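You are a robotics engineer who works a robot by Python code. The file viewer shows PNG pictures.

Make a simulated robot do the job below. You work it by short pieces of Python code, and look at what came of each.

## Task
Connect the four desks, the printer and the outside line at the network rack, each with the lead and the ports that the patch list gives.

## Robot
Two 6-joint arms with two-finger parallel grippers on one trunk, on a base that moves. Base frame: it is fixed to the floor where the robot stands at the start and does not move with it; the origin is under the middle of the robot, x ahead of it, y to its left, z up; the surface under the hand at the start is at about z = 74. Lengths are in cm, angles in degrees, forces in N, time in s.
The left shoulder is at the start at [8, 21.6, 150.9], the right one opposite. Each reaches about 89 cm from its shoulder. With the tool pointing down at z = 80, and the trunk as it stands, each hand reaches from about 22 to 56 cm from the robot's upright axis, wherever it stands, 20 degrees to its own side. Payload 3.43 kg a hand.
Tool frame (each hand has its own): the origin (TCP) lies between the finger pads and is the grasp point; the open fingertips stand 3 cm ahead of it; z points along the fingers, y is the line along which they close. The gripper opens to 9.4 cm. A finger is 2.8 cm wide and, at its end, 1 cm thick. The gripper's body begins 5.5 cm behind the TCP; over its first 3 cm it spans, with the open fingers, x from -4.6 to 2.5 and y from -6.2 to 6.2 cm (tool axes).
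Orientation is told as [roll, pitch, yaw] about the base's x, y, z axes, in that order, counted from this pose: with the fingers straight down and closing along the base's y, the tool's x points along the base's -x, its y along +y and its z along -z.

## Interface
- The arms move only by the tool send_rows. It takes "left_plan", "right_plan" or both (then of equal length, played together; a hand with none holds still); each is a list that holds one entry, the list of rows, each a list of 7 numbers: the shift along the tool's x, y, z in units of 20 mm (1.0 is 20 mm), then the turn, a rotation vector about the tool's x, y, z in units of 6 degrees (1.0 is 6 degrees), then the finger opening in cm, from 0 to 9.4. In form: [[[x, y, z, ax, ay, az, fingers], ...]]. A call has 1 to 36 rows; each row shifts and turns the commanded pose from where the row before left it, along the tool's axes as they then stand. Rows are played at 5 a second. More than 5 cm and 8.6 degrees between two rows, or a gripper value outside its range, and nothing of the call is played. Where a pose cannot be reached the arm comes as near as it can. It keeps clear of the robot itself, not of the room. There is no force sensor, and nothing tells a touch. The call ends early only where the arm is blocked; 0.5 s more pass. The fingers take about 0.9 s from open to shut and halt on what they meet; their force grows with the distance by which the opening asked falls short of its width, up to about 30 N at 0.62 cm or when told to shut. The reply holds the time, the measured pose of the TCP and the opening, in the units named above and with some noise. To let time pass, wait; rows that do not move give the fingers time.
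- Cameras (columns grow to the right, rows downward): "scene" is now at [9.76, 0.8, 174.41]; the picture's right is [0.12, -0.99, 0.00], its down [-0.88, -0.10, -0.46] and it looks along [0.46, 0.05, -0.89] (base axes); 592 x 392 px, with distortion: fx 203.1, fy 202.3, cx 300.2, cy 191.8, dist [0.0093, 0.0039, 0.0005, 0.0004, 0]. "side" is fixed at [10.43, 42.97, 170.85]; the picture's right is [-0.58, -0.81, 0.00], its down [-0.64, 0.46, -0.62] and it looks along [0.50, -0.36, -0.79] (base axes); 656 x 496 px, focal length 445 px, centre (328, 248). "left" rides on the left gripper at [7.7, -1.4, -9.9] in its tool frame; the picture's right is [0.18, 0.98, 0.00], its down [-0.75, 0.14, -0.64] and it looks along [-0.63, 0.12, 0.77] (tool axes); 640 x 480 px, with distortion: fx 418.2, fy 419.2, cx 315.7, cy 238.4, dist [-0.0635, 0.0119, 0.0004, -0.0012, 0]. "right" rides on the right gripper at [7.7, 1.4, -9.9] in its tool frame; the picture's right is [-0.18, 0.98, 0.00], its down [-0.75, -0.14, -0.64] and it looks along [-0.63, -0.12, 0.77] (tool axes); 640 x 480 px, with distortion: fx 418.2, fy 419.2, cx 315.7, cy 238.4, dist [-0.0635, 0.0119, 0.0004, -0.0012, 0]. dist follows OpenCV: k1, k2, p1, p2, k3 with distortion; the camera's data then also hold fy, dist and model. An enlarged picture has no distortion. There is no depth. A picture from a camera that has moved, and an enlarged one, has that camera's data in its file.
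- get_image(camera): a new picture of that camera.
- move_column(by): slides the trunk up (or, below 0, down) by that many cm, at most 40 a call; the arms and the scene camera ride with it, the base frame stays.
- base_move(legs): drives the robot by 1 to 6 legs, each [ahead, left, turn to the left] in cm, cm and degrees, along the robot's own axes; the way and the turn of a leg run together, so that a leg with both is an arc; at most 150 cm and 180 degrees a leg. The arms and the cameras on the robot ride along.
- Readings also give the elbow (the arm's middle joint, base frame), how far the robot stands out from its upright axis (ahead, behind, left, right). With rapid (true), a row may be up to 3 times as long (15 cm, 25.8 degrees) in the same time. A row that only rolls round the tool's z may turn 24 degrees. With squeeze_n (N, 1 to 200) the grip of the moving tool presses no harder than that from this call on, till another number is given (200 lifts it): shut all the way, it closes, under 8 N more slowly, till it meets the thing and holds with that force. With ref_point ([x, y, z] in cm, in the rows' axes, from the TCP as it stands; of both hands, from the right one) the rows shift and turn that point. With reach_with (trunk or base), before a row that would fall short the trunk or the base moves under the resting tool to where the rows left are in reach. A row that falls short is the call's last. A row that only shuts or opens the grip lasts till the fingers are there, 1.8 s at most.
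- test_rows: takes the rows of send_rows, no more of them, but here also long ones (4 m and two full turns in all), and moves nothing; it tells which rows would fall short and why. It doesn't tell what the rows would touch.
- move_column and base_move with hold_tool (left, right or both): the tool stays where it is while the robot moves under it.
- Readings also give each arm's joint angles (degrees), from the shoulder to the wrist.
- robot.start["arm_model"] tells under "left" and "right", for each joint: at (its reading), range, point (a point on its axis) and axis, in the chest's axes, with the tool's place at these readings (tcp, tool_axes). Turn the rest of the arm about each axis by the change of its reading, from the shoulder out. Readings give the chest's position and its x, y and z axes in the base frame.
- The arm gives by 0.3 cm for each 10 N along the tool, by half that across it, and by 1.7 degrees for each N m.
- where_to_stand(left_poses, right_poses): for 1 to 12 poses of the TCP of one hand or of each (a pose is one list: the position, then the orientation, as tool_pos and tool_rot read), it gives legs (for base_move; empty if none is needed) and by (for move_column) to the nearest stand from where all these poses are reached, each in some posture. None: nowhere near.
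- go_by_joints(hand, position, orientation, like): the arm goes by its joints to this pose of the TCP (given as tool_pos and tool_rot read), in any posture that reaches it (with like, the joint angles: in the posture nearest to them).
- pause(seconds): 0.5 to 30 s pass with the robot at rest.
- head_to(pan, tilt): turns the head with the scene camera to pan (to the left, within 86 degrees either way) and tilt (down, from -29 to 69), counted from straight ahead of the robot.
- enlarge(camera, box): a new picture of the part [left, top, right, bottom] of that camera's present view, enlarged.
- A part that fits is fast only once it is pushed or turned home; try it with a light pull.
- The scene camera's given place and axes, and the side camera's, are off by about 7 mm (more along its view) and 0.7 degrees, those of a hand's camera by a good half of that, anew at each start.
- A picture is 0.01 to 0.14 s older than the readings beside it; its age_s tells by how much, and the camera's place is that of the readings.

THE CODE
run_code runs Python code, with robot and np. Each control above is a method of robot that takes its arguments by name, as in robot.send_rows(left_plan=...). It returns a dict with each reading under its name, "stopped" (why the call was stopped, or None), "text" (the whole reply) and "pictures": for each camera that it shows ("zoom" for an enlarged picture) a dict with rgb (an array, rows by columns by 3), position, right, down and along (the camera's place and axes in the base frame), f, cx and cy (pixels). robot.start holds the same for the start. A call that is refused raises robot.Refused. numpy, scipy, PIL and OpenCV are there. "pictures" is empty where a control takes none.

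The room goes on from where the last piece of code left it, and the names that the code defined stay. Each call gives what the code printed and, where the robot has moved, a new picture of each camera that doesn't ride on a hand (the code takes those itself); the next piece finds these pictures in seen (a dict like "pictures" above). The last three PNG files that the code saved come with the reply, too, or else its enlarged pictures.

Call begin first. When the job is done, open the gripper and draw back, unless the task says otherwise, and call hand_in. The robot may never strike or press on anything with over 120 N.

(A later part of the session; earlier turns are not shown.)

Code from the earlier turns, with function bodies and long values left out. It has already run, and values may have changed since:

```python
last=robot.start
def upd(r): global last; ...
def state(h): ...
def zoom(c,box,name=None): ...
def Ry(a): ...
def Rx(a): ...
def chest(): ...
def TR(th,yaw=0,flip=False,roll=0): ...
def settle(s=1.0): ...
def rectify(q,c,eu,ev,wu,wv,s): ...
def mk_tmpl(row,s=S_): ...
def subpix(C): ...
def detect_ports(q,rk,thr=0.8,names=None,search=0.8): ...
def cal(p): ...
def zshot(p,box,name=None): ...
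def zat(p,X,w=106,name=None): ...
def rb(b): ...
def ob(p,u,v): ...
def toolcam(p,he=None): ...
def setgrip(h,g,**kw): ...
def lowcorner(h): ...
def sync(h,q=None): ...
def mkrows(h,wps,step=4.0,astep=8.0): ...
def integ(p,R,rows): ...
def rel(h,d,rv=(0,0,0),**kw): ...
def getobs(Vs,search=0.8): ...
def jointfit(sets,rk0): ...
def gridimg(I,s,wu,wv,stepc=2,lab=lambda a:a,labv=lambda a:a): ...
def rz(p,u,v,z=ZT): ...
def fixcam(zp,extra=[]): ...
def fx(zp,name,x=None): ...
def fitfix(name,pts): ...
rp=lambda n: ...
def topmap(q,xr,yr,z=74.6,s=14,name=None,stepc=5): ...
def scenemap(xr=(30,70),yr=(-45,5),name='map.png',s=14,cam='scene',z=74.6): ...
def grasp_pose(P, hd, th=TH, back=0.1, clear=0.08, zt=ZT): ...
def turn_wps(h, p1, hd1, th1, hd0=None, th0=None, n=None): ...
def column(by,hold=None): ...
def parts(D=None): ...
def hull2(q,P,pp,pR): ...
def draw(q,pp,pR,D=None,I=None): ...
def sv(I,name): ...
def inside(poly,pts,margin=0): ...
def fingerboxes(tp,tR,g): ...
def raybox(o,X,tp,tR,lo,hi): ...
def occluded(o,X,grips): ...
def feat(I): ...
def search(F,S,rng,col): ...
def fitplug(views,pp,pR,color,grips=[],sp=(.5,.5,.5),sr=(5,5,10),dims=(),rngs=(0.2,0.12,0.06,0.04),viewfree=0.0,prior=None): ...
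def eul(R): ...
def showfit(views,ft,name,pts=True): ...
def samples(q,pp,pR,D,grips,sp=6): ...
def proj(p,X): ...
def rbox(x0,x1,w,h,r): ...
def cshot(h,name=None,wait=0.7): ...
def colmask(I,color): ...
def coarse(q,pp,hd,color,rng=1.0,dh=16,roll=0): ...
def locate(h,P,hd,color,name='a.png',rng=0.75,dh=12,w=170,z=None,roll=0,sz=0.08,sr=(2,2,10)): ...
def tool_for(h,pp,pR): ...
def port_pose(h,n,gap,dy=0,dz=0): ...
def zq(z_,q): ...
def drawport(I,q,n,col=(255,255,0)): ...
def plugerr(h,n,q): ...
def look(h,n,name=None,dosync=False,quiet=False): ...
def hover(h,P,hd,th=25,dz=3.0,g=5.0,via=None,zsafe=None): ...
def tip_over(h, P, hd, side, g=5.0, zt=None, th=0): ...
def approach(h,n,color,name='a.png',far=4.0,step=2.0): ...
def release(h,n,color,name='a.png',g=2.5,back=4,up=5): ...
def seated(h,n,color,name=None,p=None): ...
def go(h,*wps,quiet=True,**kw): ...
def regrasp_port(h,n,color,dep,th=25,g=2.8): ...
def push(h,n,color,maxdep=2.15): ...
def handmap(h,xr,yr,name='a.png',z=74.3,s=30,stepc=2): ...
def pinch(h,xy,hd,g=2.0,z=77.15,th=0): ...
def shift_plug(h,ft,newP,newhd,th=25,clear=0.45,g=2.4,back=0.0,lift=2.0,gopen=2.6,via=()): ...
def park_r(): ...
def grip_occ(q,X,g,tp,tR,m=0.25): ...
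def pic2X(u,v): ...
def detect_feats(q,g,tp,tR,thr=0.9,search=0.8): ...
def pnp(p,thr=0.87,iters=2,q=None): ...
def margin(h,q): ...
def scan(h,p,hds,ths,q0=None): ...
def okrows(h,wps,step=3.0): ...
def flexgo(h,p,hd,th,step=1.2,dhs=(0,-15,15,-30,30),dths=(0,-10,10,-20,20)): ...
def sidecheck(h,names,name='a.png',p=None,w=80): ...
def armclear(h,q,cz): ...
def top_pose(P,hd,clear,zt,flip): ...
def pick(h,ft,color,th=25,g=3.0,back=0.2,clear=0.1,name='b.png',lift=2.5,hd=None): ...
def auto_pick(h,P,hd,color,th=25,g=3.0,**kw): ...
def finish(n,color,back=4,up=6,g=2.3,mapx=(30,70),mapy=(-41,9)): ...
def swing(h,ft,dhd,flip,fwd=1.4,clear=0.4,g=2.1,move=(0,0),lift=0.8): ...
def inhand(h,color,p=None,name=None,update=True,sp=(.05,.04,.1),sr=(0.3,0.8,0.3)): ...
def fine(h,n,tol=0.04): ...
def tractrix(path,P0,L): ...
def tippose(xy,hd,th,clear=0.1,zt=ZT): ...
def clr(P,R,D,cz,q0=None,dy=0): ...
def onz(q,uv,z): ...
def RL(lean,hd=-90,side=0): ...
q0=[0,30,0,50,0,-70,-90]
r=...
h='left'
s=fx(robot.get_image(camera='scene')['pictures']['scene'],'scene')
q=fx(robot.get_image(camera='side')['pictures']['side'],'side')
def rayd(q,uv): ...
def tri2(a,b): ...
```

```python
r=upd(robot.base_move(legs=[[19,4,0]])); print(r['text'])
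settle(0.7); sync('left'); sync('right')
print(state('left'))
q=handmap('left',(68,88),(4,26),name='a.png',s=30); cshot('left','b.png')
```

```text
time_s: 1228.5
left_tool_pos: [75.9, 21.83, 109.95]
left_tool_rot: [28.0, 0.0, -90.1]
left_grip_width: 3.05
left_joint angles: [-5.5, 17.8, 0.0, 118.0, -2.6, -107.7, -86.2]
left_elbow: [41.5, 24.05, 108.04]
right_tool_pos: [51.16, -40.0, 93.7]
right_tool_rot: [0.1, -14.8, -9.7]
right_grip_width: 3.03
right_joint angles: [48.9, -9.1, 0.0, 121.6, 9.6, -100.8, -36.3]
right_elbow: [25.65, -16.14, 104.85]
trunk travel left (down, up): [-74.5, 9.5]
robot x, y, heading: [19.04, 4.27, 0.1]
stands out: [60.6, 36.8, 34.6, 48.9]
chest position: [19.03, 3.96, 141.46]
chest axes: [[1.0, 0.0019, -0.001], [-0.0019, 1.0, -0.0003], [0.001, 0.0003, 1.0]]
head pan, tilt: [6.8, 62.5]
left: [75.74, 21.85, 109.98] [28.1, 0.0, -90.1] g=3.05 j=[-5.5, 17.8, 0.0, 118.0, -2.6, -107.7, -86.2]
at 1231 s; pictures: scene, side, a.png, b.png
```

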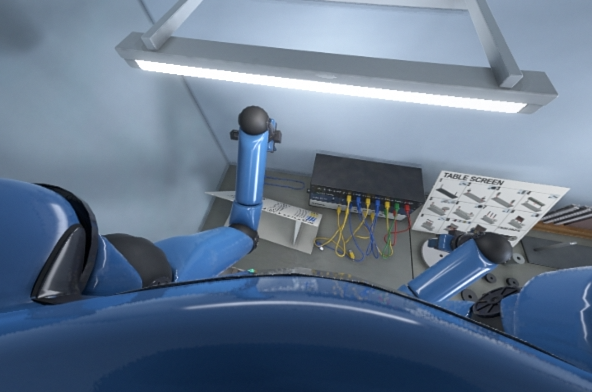

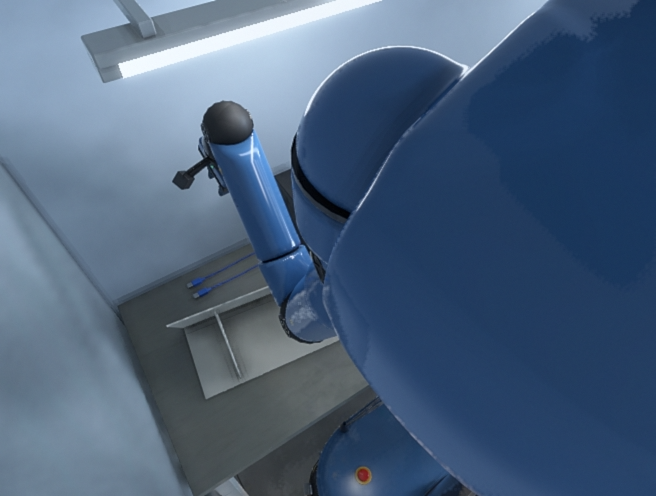

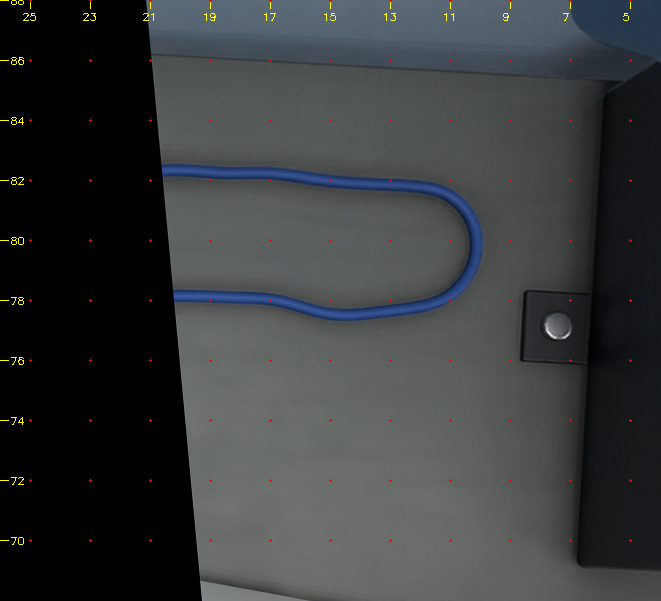

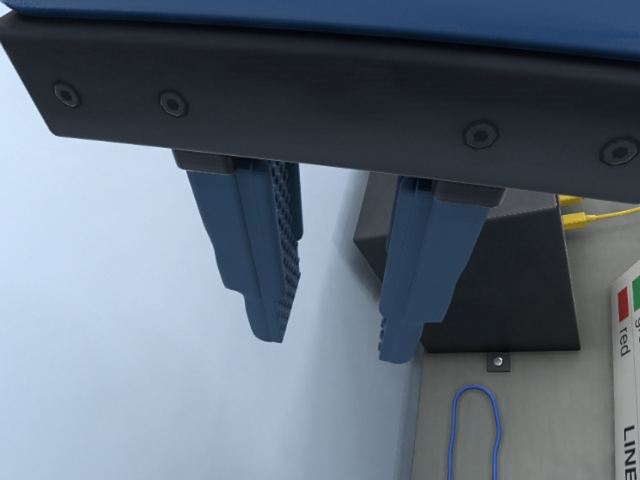

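```python
h='left'; c,C=chest(); print(c)
for P,lean in [([77,18,104],12),([77.2,16,96],3),([77.4,15.3,88],0),([77.5,15,82],0),([77.55,15,77.15],0)]:
    print(P,*clr(P,RL(lean),c[0],c[2],q0=q0,dy=c[1]))
go(h,([77,18,104],RL(12)),([77.2,16,96],RL(3)),([77.4,15.3,86],RL(0)),g=2.4,step=2)
print(state(h),last['left_elbow'],last['chest position'])
handmap('left',(70,88),(4,22),name='a.png',s=36,stepc=1); cshot('left','b.png'); zoom('scene',[190,130,350,260],'c.png')
```

```text
[ 18.87   3.97 141.3 ]
[77, 18, 104] [  -9.   24.    0.  100.   -2. -112.  -82.] 0.0 [ 45.  23. 110.] [ 73.  18. 124.] 13.6 12.8 22.0
[77.2, 16, 96] [ -11.   25.    0.   83.   -1. -105.  -79.] 0.0 [ 45.  22. 110.] [ 76.  16. 116.] 13.3 11.5 18.7
[77.4, 15.3, 88] [-11.  27.   0.  66.   0. -93. -79.] 0.0 [ 46.  22. 111.] [ 77.  15. 109.] 13.2 9.9 15.1
[77.5, 15, 82] [-12.  30.   0.  50.   0. -80. -78.] 0.0 [ 48.  21. 112.] [ 78.  15. 103.] 13.2 9.1 12.4
[77.55, 15, 77.15] [-12.  37.   0.  28.   0. -65. -78.] 0.0 [ 51.  21. 114.] [78. 15. 98.] 14.6 10.5 10.3
left: [77.42, 15.25, 86.02] [0.1, -0.2, -90.0] g=2.33 j=[-11.6, 27.1, 0.0, 61.9, 0.1, -88.8, -78.5] [46.27, 21.68, 110.83] [18.9, 3.97, 141.3]
at 1235 s; pictures: scene, side, a.png, b.png, c.png
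```

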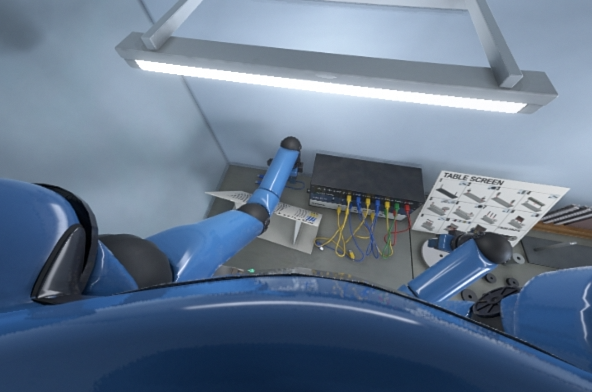

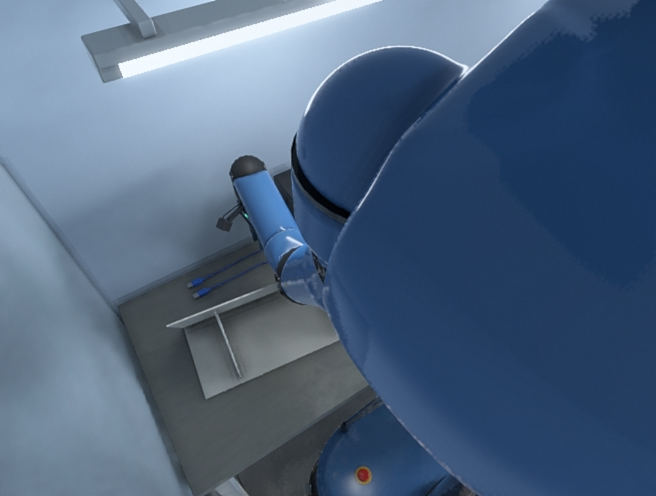

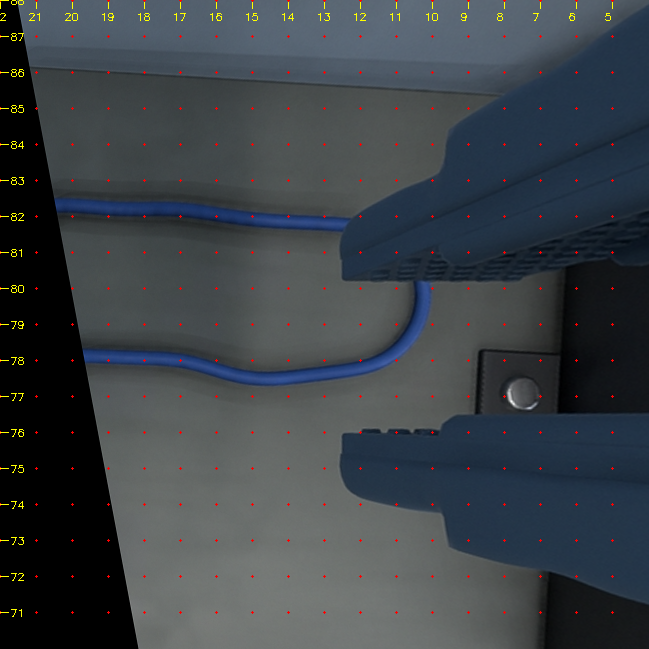

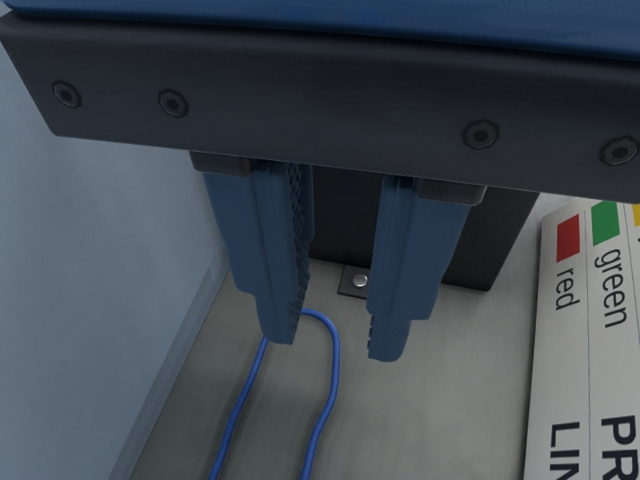

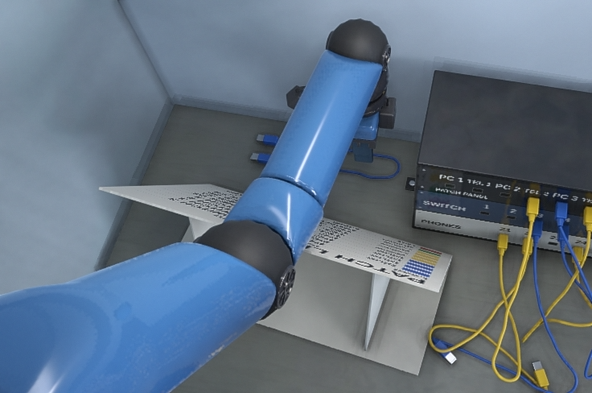

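```python
go(h,([77.5,15,79.5],RL(0)),g=2.2,step=1.5); go(h,([77.55,15,77.15],RL(0)),step=0.7,quiet=False)
print('w',setgrip(h,0))
go(h,([77.5,15.2,81],RL(0)),step=1); print(last['left_grip_width'])
cshot('left','b.png'); zoom('scene',[190,130,350,260],'c.png')
```

```text
left: [77.66, 14.98, 77.12] [-0.3, -0.2, -89.9] g=2.17 j=[-11.8, 36.9, 0.0, 27.8, 0.2, -64.8, -78.4] err [ 0.11 -0.02 -0.03] 0.4
w 0.3
0.33
at 1241 s; pictures: scene, side, b.png, c.png
```

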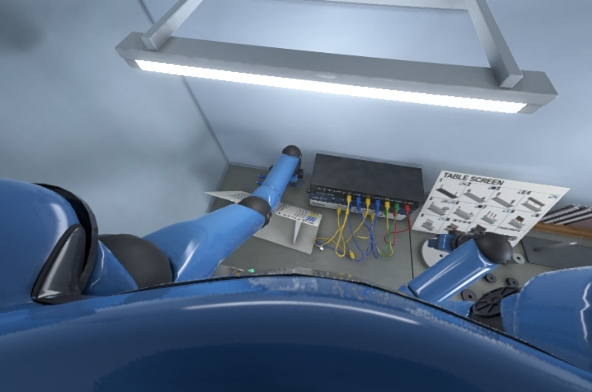

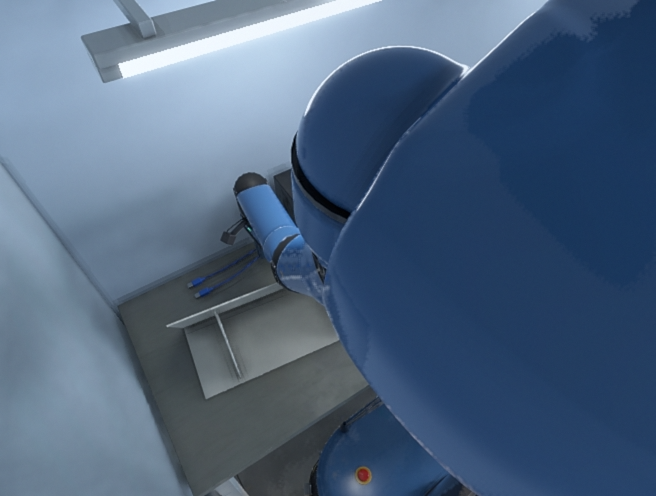

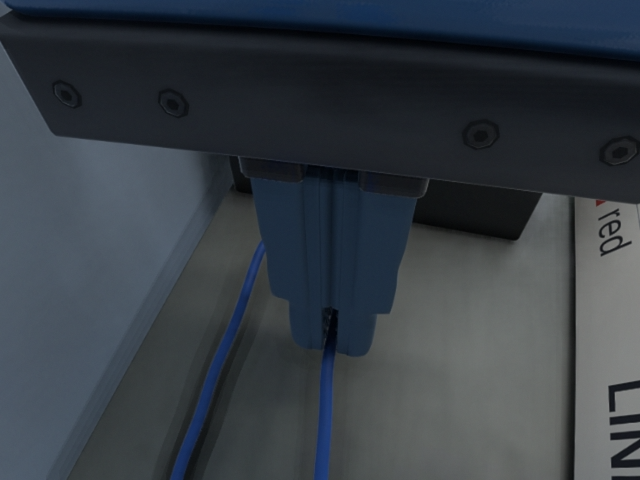

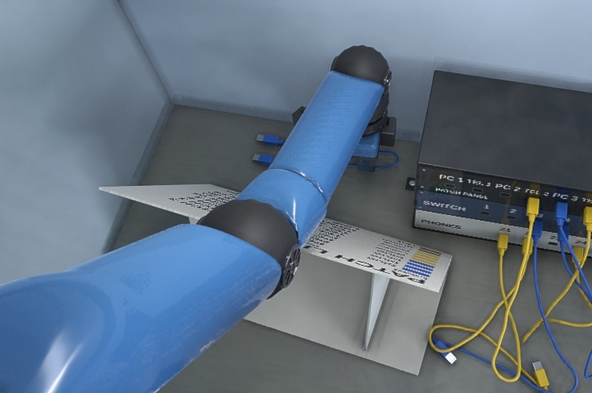

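```python
go(h,([77.3,16,88],RL(0)),([77.2,18,96],RL(3)),([77,19,104],RL(12)),([76.5,19,110],RL(24)),([75.5,18,116],RL(36)),step=1.2)
settle(1.5); print(last['left_grip_width'],state(h))
cshot('left','b.png'); zoom('scene',[190,100,350,260],'c.png'); zoom('side',[150,130,330,310],'a.png')
```

```text
0.33 left: [75.59, 17.84, 115.85] [35.8, -0.2, -89.7] g=0.33 j=[-11.8, 20.6, 0.0, 124.5, -7.1, -109.7, -82.7]
at 1251 s; pictures: scene, side, b.png, c.png, a.png
```

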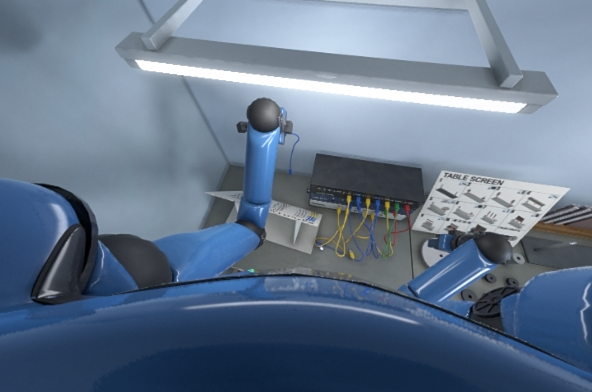

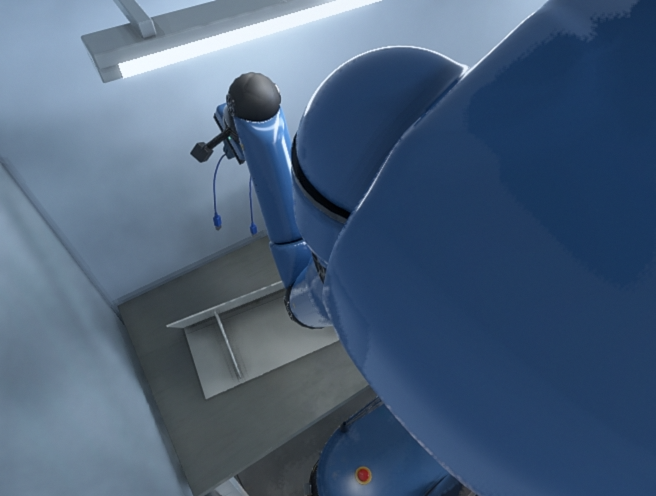

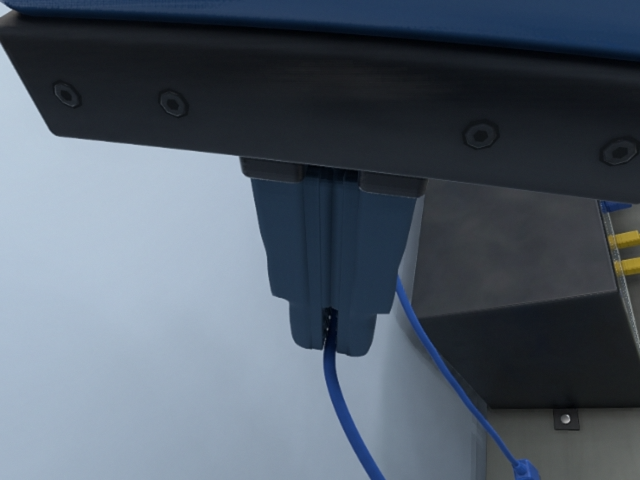

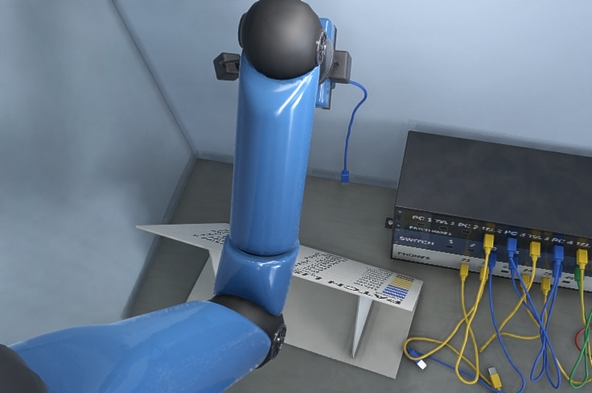

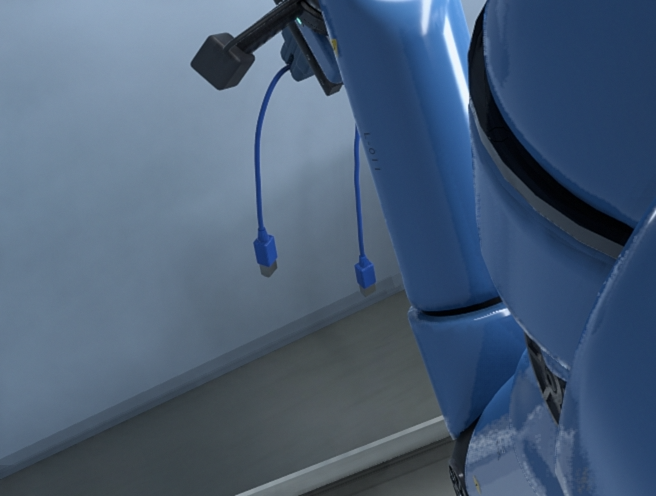

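```python
s=fx(robot.get_image(camera='scene')['pictures']['scene'],'scene'); q=fx(robot.get_image(camera='side')['pictures']['side'],'side')
zs=fx(zoom('scene',[265,140,325,200],'a.png'),'scene'); zq_=fx(zoom('side',[200,190,280,250],'b.png'),'side')
print(zs['rgb'].shape,zq_['rgb'].shape)
print(tri2(rayd(s,(290,175)),rayd(q,(254,236))))
p,d=rayd(q,(219,230))
for z in (94,96,98,100): print(z,p+d*(z-p[2])/d[2])
```

```text
(393, 592, 3) (496, 656, 3)
(array([78.08, 16.59, 85.78]), [np.float64(0.05), np.float64(0.05)])
94 [77.71 24.62 94.  ]
96 [75.95 25.1  96.  ]
98 [74.19 25.57 98.  ]
100 [ 72.44  26.05 100.  ]
at 1251 s; pictures: a.png, b.png
```

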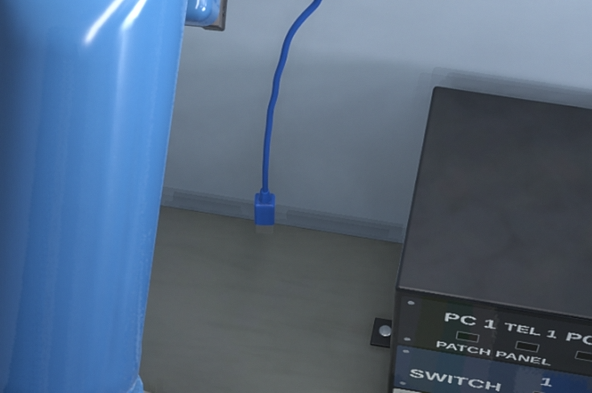

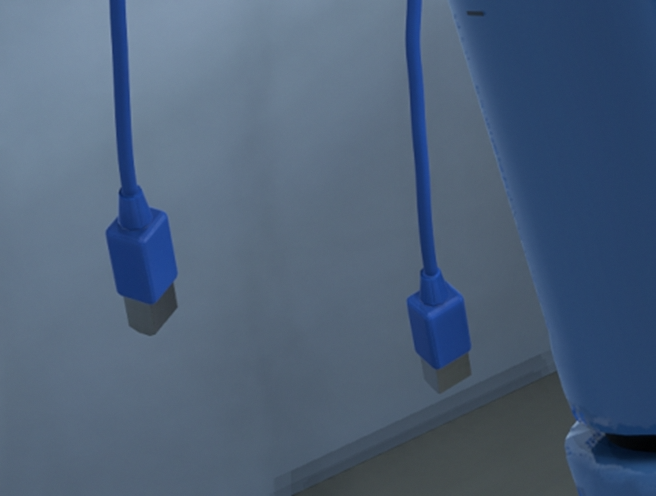

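```python
r=upd(robot.base_move(legs=[[-19,-4.1,0]],hold_tool='left')); print(r['text'])
settle(0.7); sync('left'); sync('right')
c,C=chest(); qq=last['left_joint angles']
for P,lean in [([68,17,120],48),([61.5,14,121],55),([60.5,3,122],58),([60,-8,122],60),([52,-10,122],62),([44,-10,120],62),([40,-5,114],52)]:
    r=clr(P,RL(lean),c[0],c[2],q0=qq,dy=c[1]); qq=r[0]; print(P,*r)
```

```text
time_s: 1255.3
left_tool_pos: [75.68, 18.05, 116.01]
left_tool_rot: [36.1, -0.2, -89.9]
left_grip_width: 0.33
left_joint angles: [-3.6, 43.1, 0.0, 81.9, -2.0, -88.9, -87.0]
left_elbow: [35.55, 19.77, 117.45]
right_tool_pos: [32.27, -44.08, 93.91]
right_tool_rot: [0.1, -14.9, -9.7]
right_grip_width: 3.03
right_joint angles: [48.9, -9.1, 0.0, 121.6, 9.6, -100.8, -36.3]
right_elbow: [7.22, -20.46, 104.85]
trunk travel left (down, up): [-74.5, 9.5]
robot x, y, heading: [0.16, 0.18, -0.2]
stands out: [78.3, 33.4, 30.6, 48.9]
chest position: [0.21, -0.17, 141.37]
chest axes: [[1.0, 0.0019, 0.0001], [-0.0019, 1.0, -0.0001], [-0.0001, 0.0001, 1.0]]
head pan, tilt: [6.8, 62.4]
[68, 17, 120] [ -6.  30.   0. 110.  -4. -92. -86.] 0.0 [ 30.  19. 112.] [ 53.  17. 134.] 26.8 25.0 24.4
[61.5, 14, 121] [-11.  20.   0. 125.  -9. -91. -84.] 0.0 [ 24.  18. 109.] [ 45.  14. 133.] 30.5 27.7 22.4
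[60.5, 3, 122] [-28.  23.   0. 120. -23. -89. -74.] 0.0 [ 24.  13. 110.] [ 43.   3. 133.] 30.2 27.7 23.6
[60, -8, 122] [-41.  29.   0. 108. -35. -86. -64.] 0.0 [ 24.   8. 111.] [ 42.  -8. 132.] 30.0 27.9 25.7
[52, -10, 122] [-51.  23.   0. 118. -43. -90. -61.] 0.0 [ 19.   8. 109.] [ 34. -10. 132.] 33.7 31.7 25.0
[44, -10, 120] [-61.  15.   0. 126. -51. -95. -56.] 0.0 [ 15.  10. 107.] [ 26. -10. 130.] 38.0 35.9 24.4
[40, -5, 114] [ -59.    5.    0.  133.  -44. -101.  -54.] 0.0 [ 12.  16. 106.] [ 24.  -5. 127.] 41.6 36.9 19.2
at 1256 s; pictures: scene, side
```

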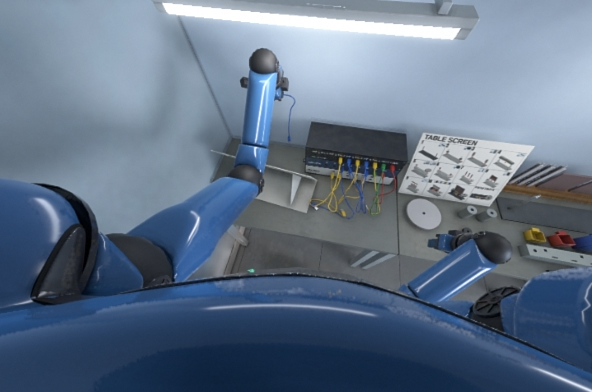

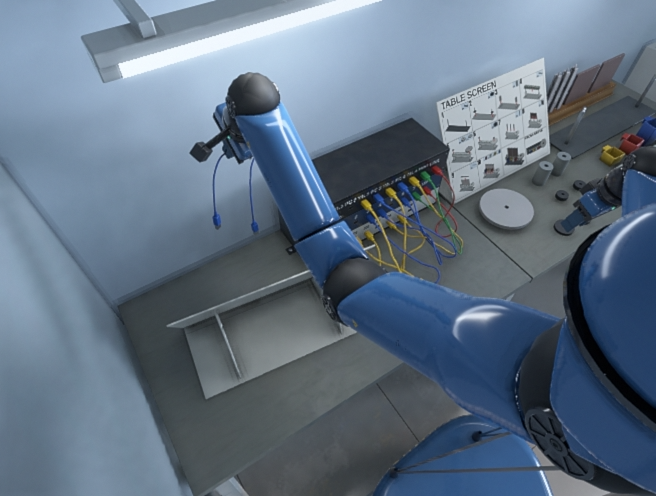

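```python
go(h,([68,17,120],RL(50)),([61,14,121.5],RL(58)),([60,3,122.5],RL(60)),([59.5,-8,122.5],RL(60)),step=1.3)
settle(1.5); print(last['left_grip_width'],state(h))
zoom('scene',[270,90,400,220],'c.png'); zoom('side',[260,100,460,300],'a.png'); cshot('left','b.png')
```

```text
0.33 left: [59.53, -7.98, 122.59] [60.3, -0.1, -90.3] g=0.33 j=[-41.3, 29.0, 0.0, 109.5, -34.8, -86.4, -64.0]
at 1266 s; pictures: scene, side, c.png, a.png, b.png
```

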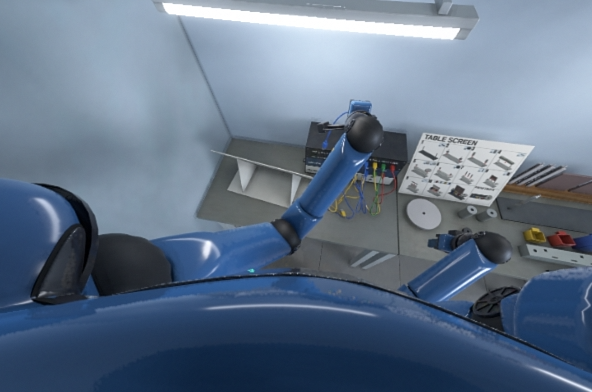

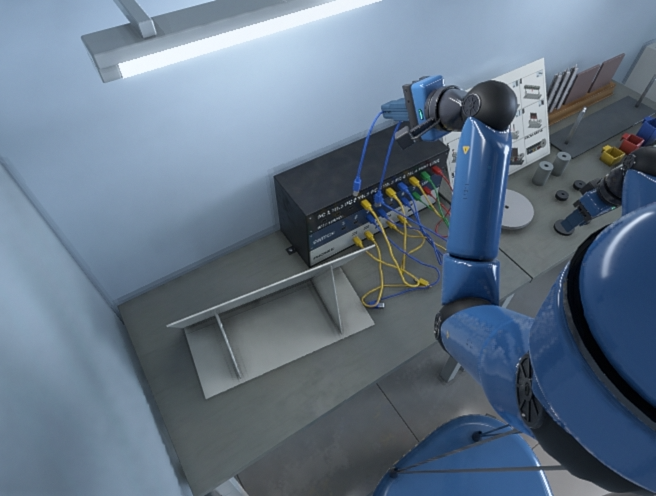

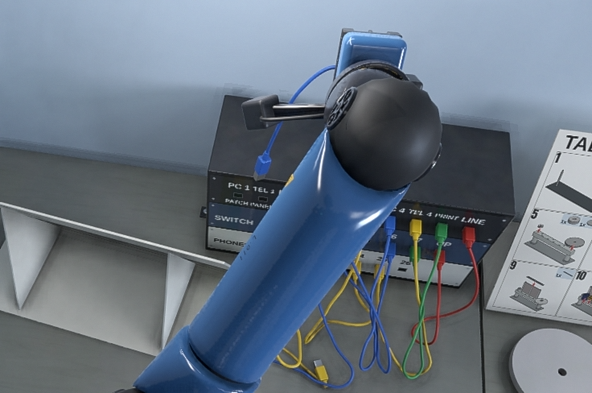

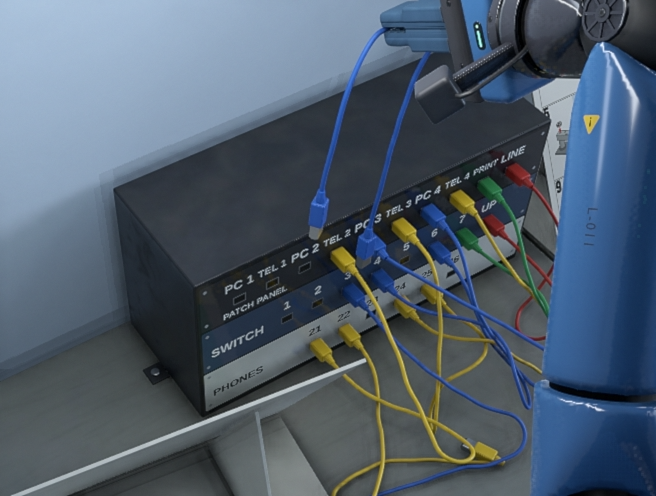

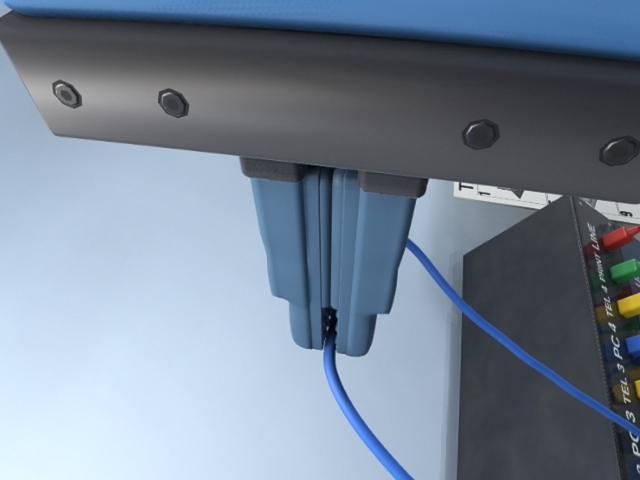

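```python
go(h,([52,-10,122.5],RL(62)),([43,-9,120],RL(62)),([41,-2,114],RL(52)),([41,6,111],RL(45)),step=1.3)
go('right',*turn_wps('right',[40,-22,88],85,55),g=9.4)
settle(1.5); print(last['left_grip_width'],state(h))
p=cshot('right','b.png'); zoom('side',[280,200,480,400],'a.png')
```

```text
Traceback (most recent call last):
  File "code155", line 1, in <module>
    go(h,([52,-10,122.5],RL(62)),([43,-9,120],RL(62)),([41,-2,114],RL(52)),([41,6,111],RL(45)),step=1.3)
    ~~^^^^^^^^^^^^^^^^^^^^^^^^^^^^^^^^^^^^^^^^^^^^^^^^^^^^^^^^^^^^^^^^^^^^^^^^^^^^^^^^^^^^^^^^^^^^^^^^^^
  File "code43", line 52, in go
    return _go(h,*wps,quiet=quiet,**kw)
  File "code21", line 24, in go
    if 'every row is in reach' not in t: raise Short(t)
                                         ^^^^^^^^^^^^^^
Short: left hand would fall short: row 12, 13, 14 (row 12: the arm would meet the robot's body; short by 1.2 cm and 0.0 degrees; another posture of the arm reaches the last pose; with reach_with the robot looks for a place from which the rows are in reach)
at 1266 s; pictures: scene, side
```

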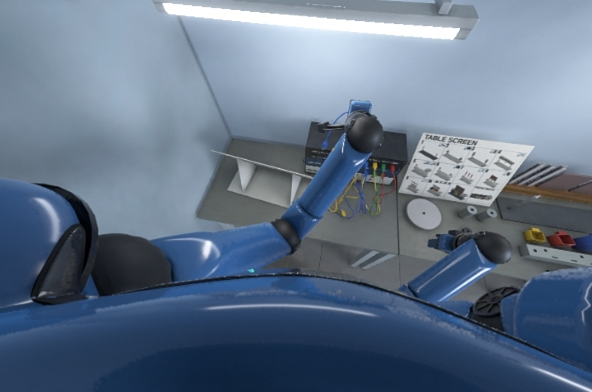

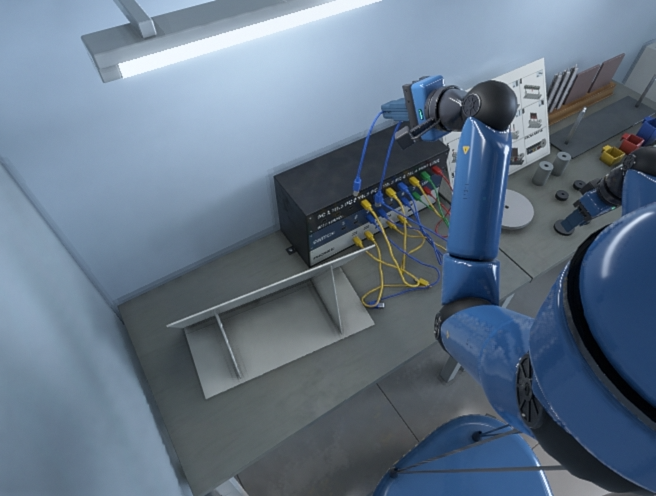

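```python
wps=[([53,-10,120.5],RL(52)),([47,-10,115],RL(42)),([42.5,-7,111],RL(37)),([41,3,109],RL(38))]
print(okrows(h,wps))
go(h,*wps,step=1.3)
go('right',*turn_wps('right',[40,-24,86],85,50),g=9.4)
settle(1.5); print(last['left_grip_width'],state(h))
p=cshot('right','b.png'); zoom('side',[280,200,480,400],'a.png')
```

```text
True
Traceback (most recent call last):
  File "code156", line 4, in <module>
    go('right',*turn_wps('right',[40,-24,86],85,50),g=9.4)
    ~~^^^^^^^^^^^^^^^^^^^^^^^^^^^^^^^^^^^^^^^^^^^^^^^^^^^^
  File "code43", line 52, in go
    return _go(h,*wps,quiet=quiet,**kw)
  File "code21", line 24, in go
    if 'every row is in reach' not in t: raise Short(t)
                                         ^^^^^^^^^^^^^^
Short: right hand would fall short: row 4, 5, 6 (row 4: the arm would meet the robot's body; short by 0.4 cm and 2.0 degrees; another posture of the arm reaches the last pose; with reach_with the robot looks for a place from which the rows are in reach)
at 1272 s; pictures: scene, side
```

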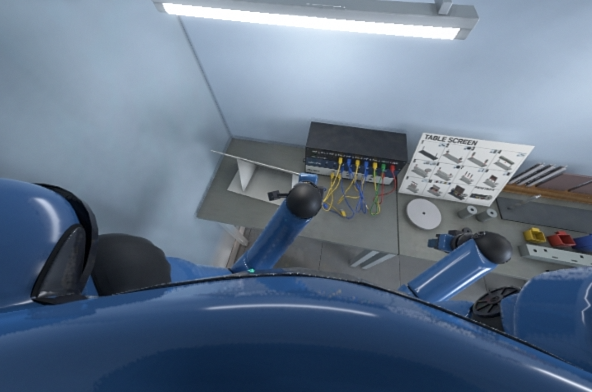

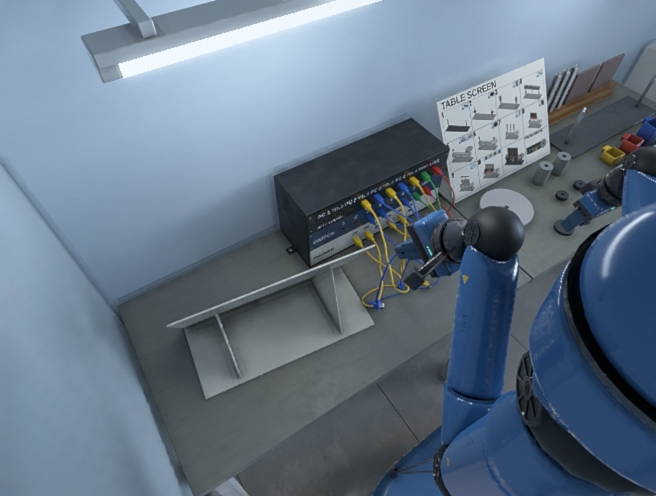

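```python
for P,hd,th in [([42,-20,86],85,35),([43,-22,87],85,30),([43,-24,87],80,25)]:
    w=turn_wps('right',P,hd,th)
    if okrows('right',w): go('right',*w,g=9.4); print(P,hd,th); break
settle(1.5); print(last['left_grip_width'],state(h))
p=cshot('right','b.png'); zoom('side',[320,220,460,360],'a.png')
```

```text
[42, -20, 86] 85 35
0.33 left: [41.12, 2.99, 109.14] [37.8, -0.1, -89.8] g=0.33 j=[-42.3, -1.5, 0.0, 137.4, -25.3, -104.5, -60.9]
at 1280 s; pictures: scene, side, b.png, a.png
```

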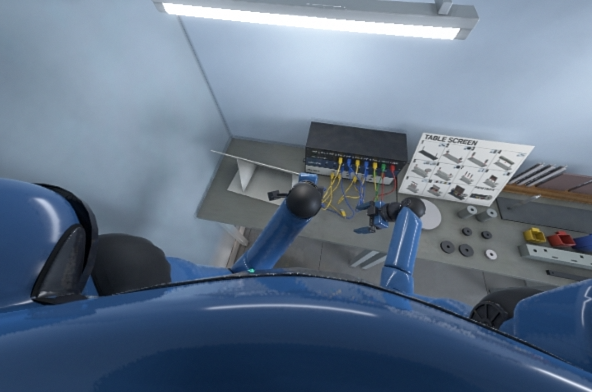

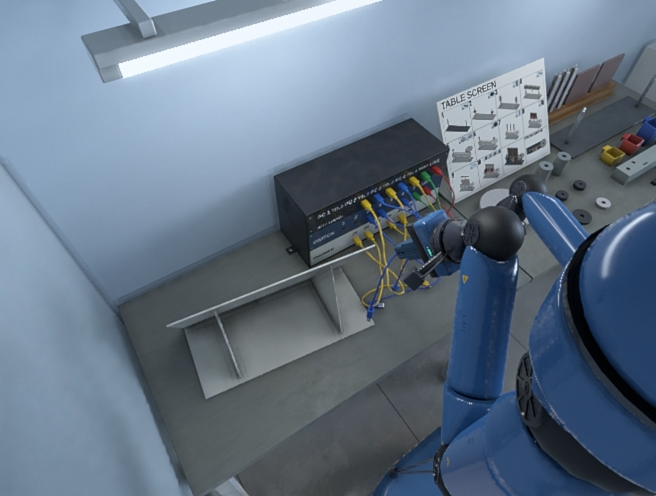

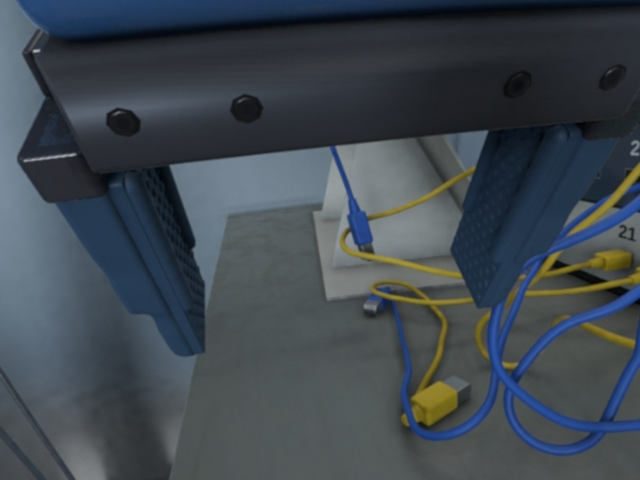

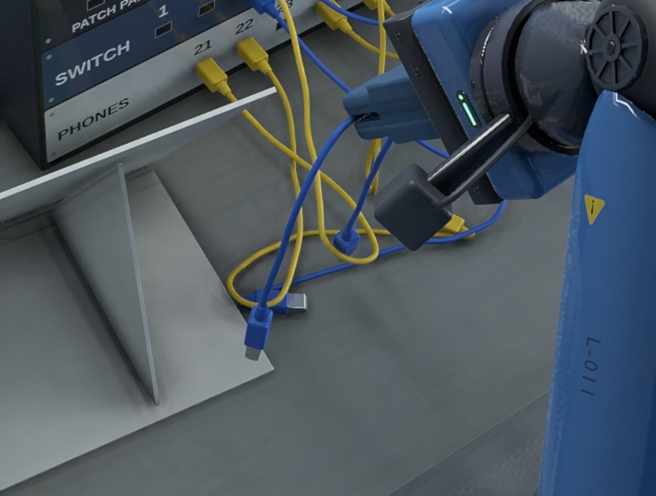

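```python
z=zoom('right',[300,160,460,280],'a.png'); zoom('side',[370,260,420,300],'c.png')
```

```text
at 1280 s; pictures: a.png, c.png
```

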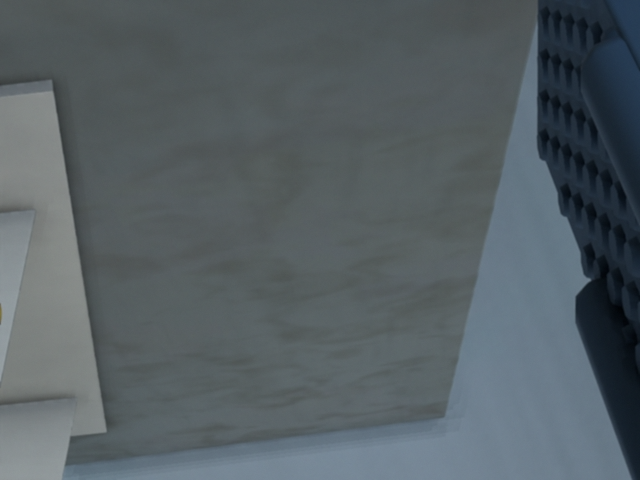

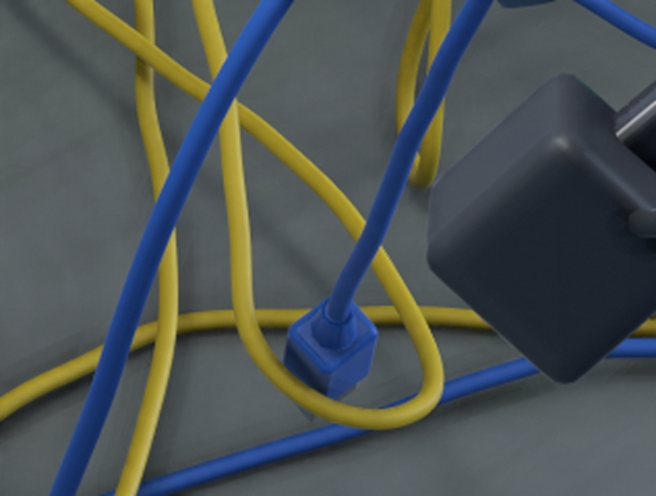

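```python
wps=[([44,0,110],RL(38)),([45,0,116.5],RL(46))]
print(okrows(h,wps)); go(h,*wps,step=1.0); settle(1.0)
cshot('right','b.png'); zoom('side',[320,220,460,360],'a.png')
```

```text
True
at 1285 s; pictures: scene, side, b.png, a.png
```

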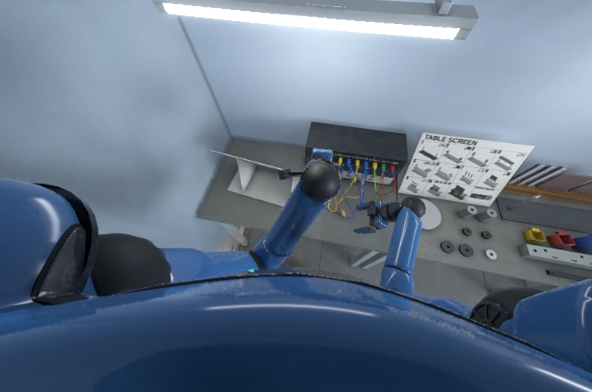

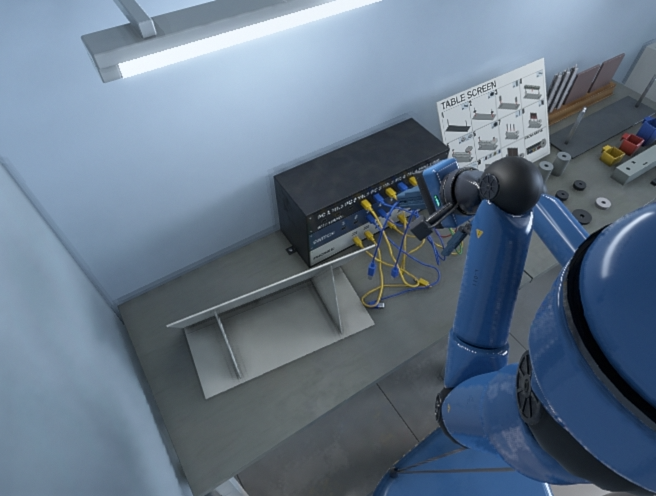

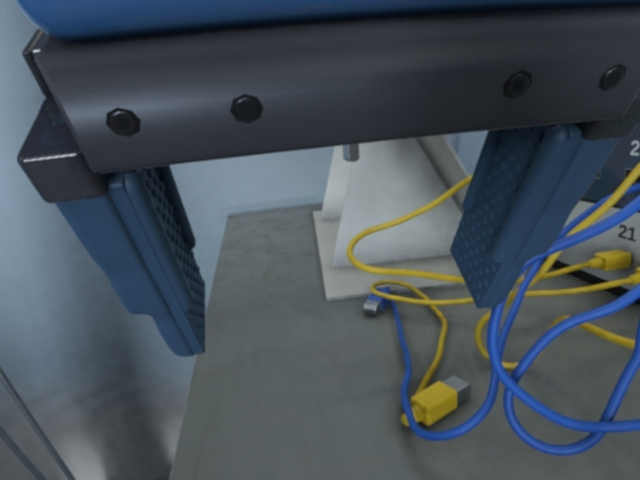

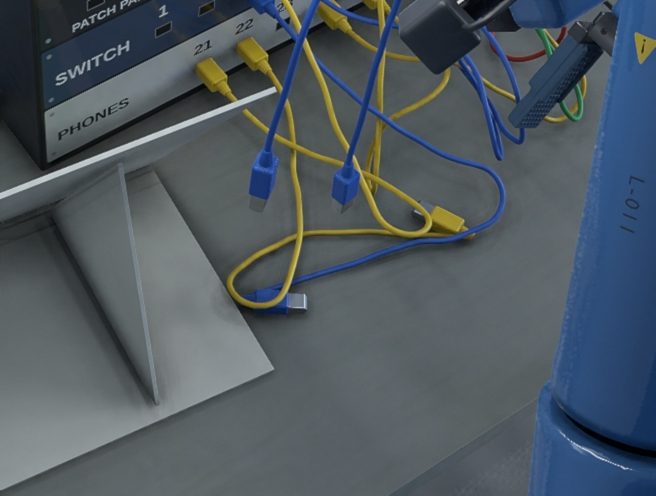

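```python
wps=[([43,8,114.5],RL(46)),([41,14,111],RL(42)),([40,16,107.5],RL(36))]
print(okrows(h,wps)); go(h,*wps,step=1.2)
for P,hd,th in [([42,-8,86],85,35),([43,-10,87],85,30),([43,-14,87],80,30)]:
    w=turn_wps('right',P,hd,th)
    if okrows('right',w): go('right',*w,g=9.4); print(P,hd,th); break
settle(1.5)
p=cshot('right','b.png'); zat(p,np.array([42.5,14.6,79]),106,'c.png'); zoom('side',[290,310,400,420],'a.png')
```

```text
False
Traceback (most recent call last):
  File "code160", line 2, in <module>
    print(okrows(h,wps)); go(h,*wps,step=1.2)
                          ~~^^^^^^^^^^^^^^^^^
  File "code43", line 52, in go
    return _go(h,*wps,quiet=quiet,**kw)
  File "code21", line 24, in go
    if 'every row is in reach' not in t: raise Short(t)
                                         ^^^^^^^^^^^^^^
Short: left hand would fall short: row 10, 11, 12, 13, 15 (row 10: joint 3 at its end (1 is at the shoulder); short by 0.7 cm and 0.0 degrees; another posture of the arm reaches the last pose; with reach_with the robot looks for a place from which the rows are in reach)
at 1285 s; pictures: scene, side
```

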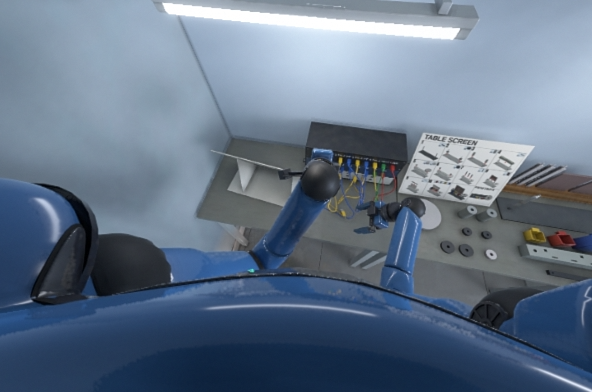

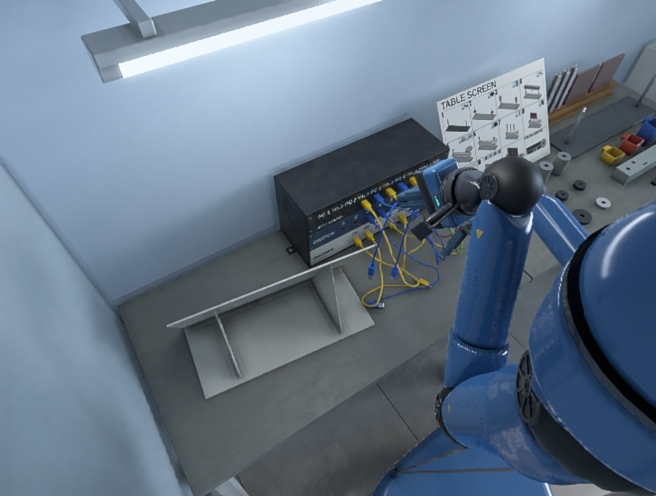

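```python
column(6,hold='left')
wps=[([43,8,114.5],RL(38)),([41,14,111],RL(30)),([40,16,107.5],RL(24))]
print(okrows(h,wps)); go(h,*wps,step=1.2)
for P,hd,th in [([42,-8,86],85,35),([43,-10,87],85,30),([43,-14,87],80,30)]:
    w=turn_wps('right',P,hd,th)
    if okrows('right',w): go('right',*w,g=9.4); print(P,hd,th); break
settle(1.5)
p=cshot('right','b.png'); zat(p,np.array([42.5,14.6,79]),106,'c.png'); zoom('side',[290,310,400,420],'a.png')
```

```text
[0.19, -0.1, 147.07]
left: [45.06, -0.09, 116.62] [45.9, 0.0, -90.1] g=0.33 j=[-44.0, 3.1, 0.0, 131.7, -30.0, -96.9, -60.4]
right: [42.09, -19.98, 92.05] [-0.2, -34.9, 85.0] g=9.4 j=[17.1, -2.2, 0.0, 95.3, 34.6, -99.2, -98.1]
True
[42, -8, 86] 85 35
at 1297 s; pictures: scene, side, b.png, c.png, a.png
```

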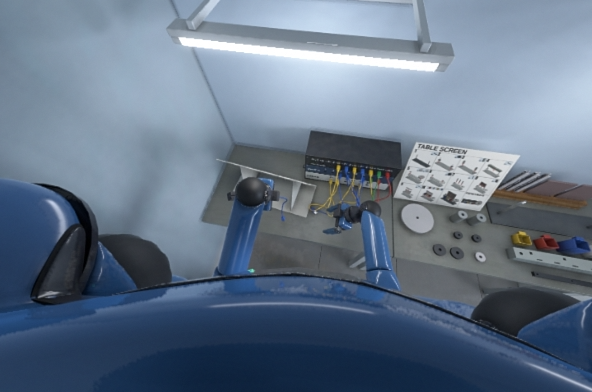

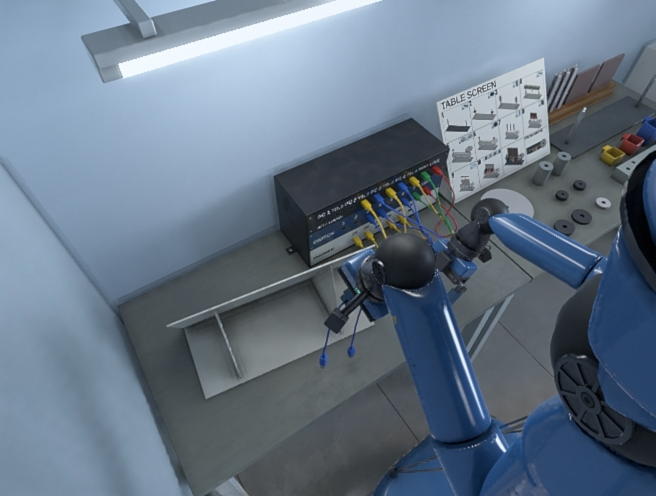

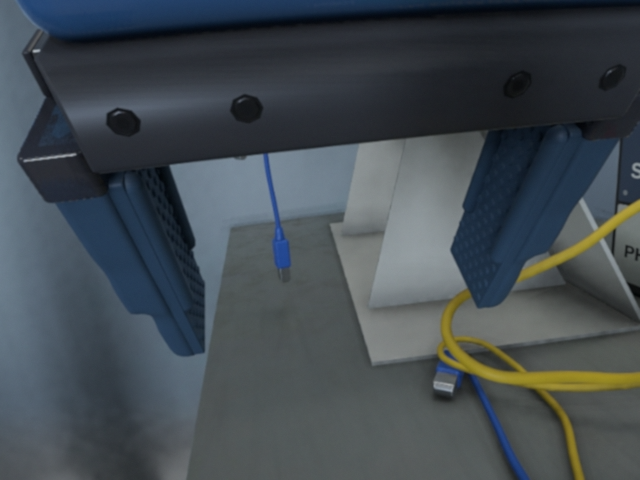

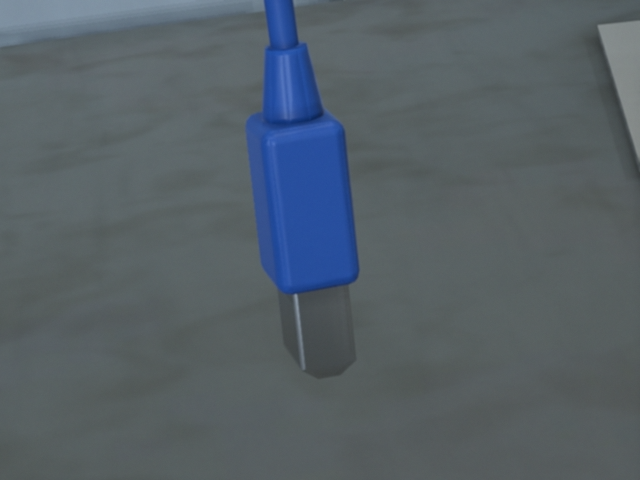

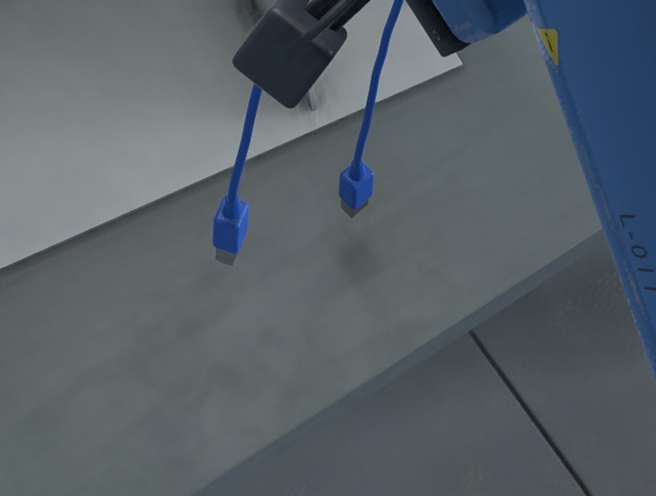

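```python
go('right',([42,-6,92],TR(42,88)))
settle(0.7)
p=cshot('right','b.png'); zat(p,np.array([41.3,22.7,87.5]),106,'c.png')
```

```text
at 1300 s; pictures: scene, side, b.png, c.png
```

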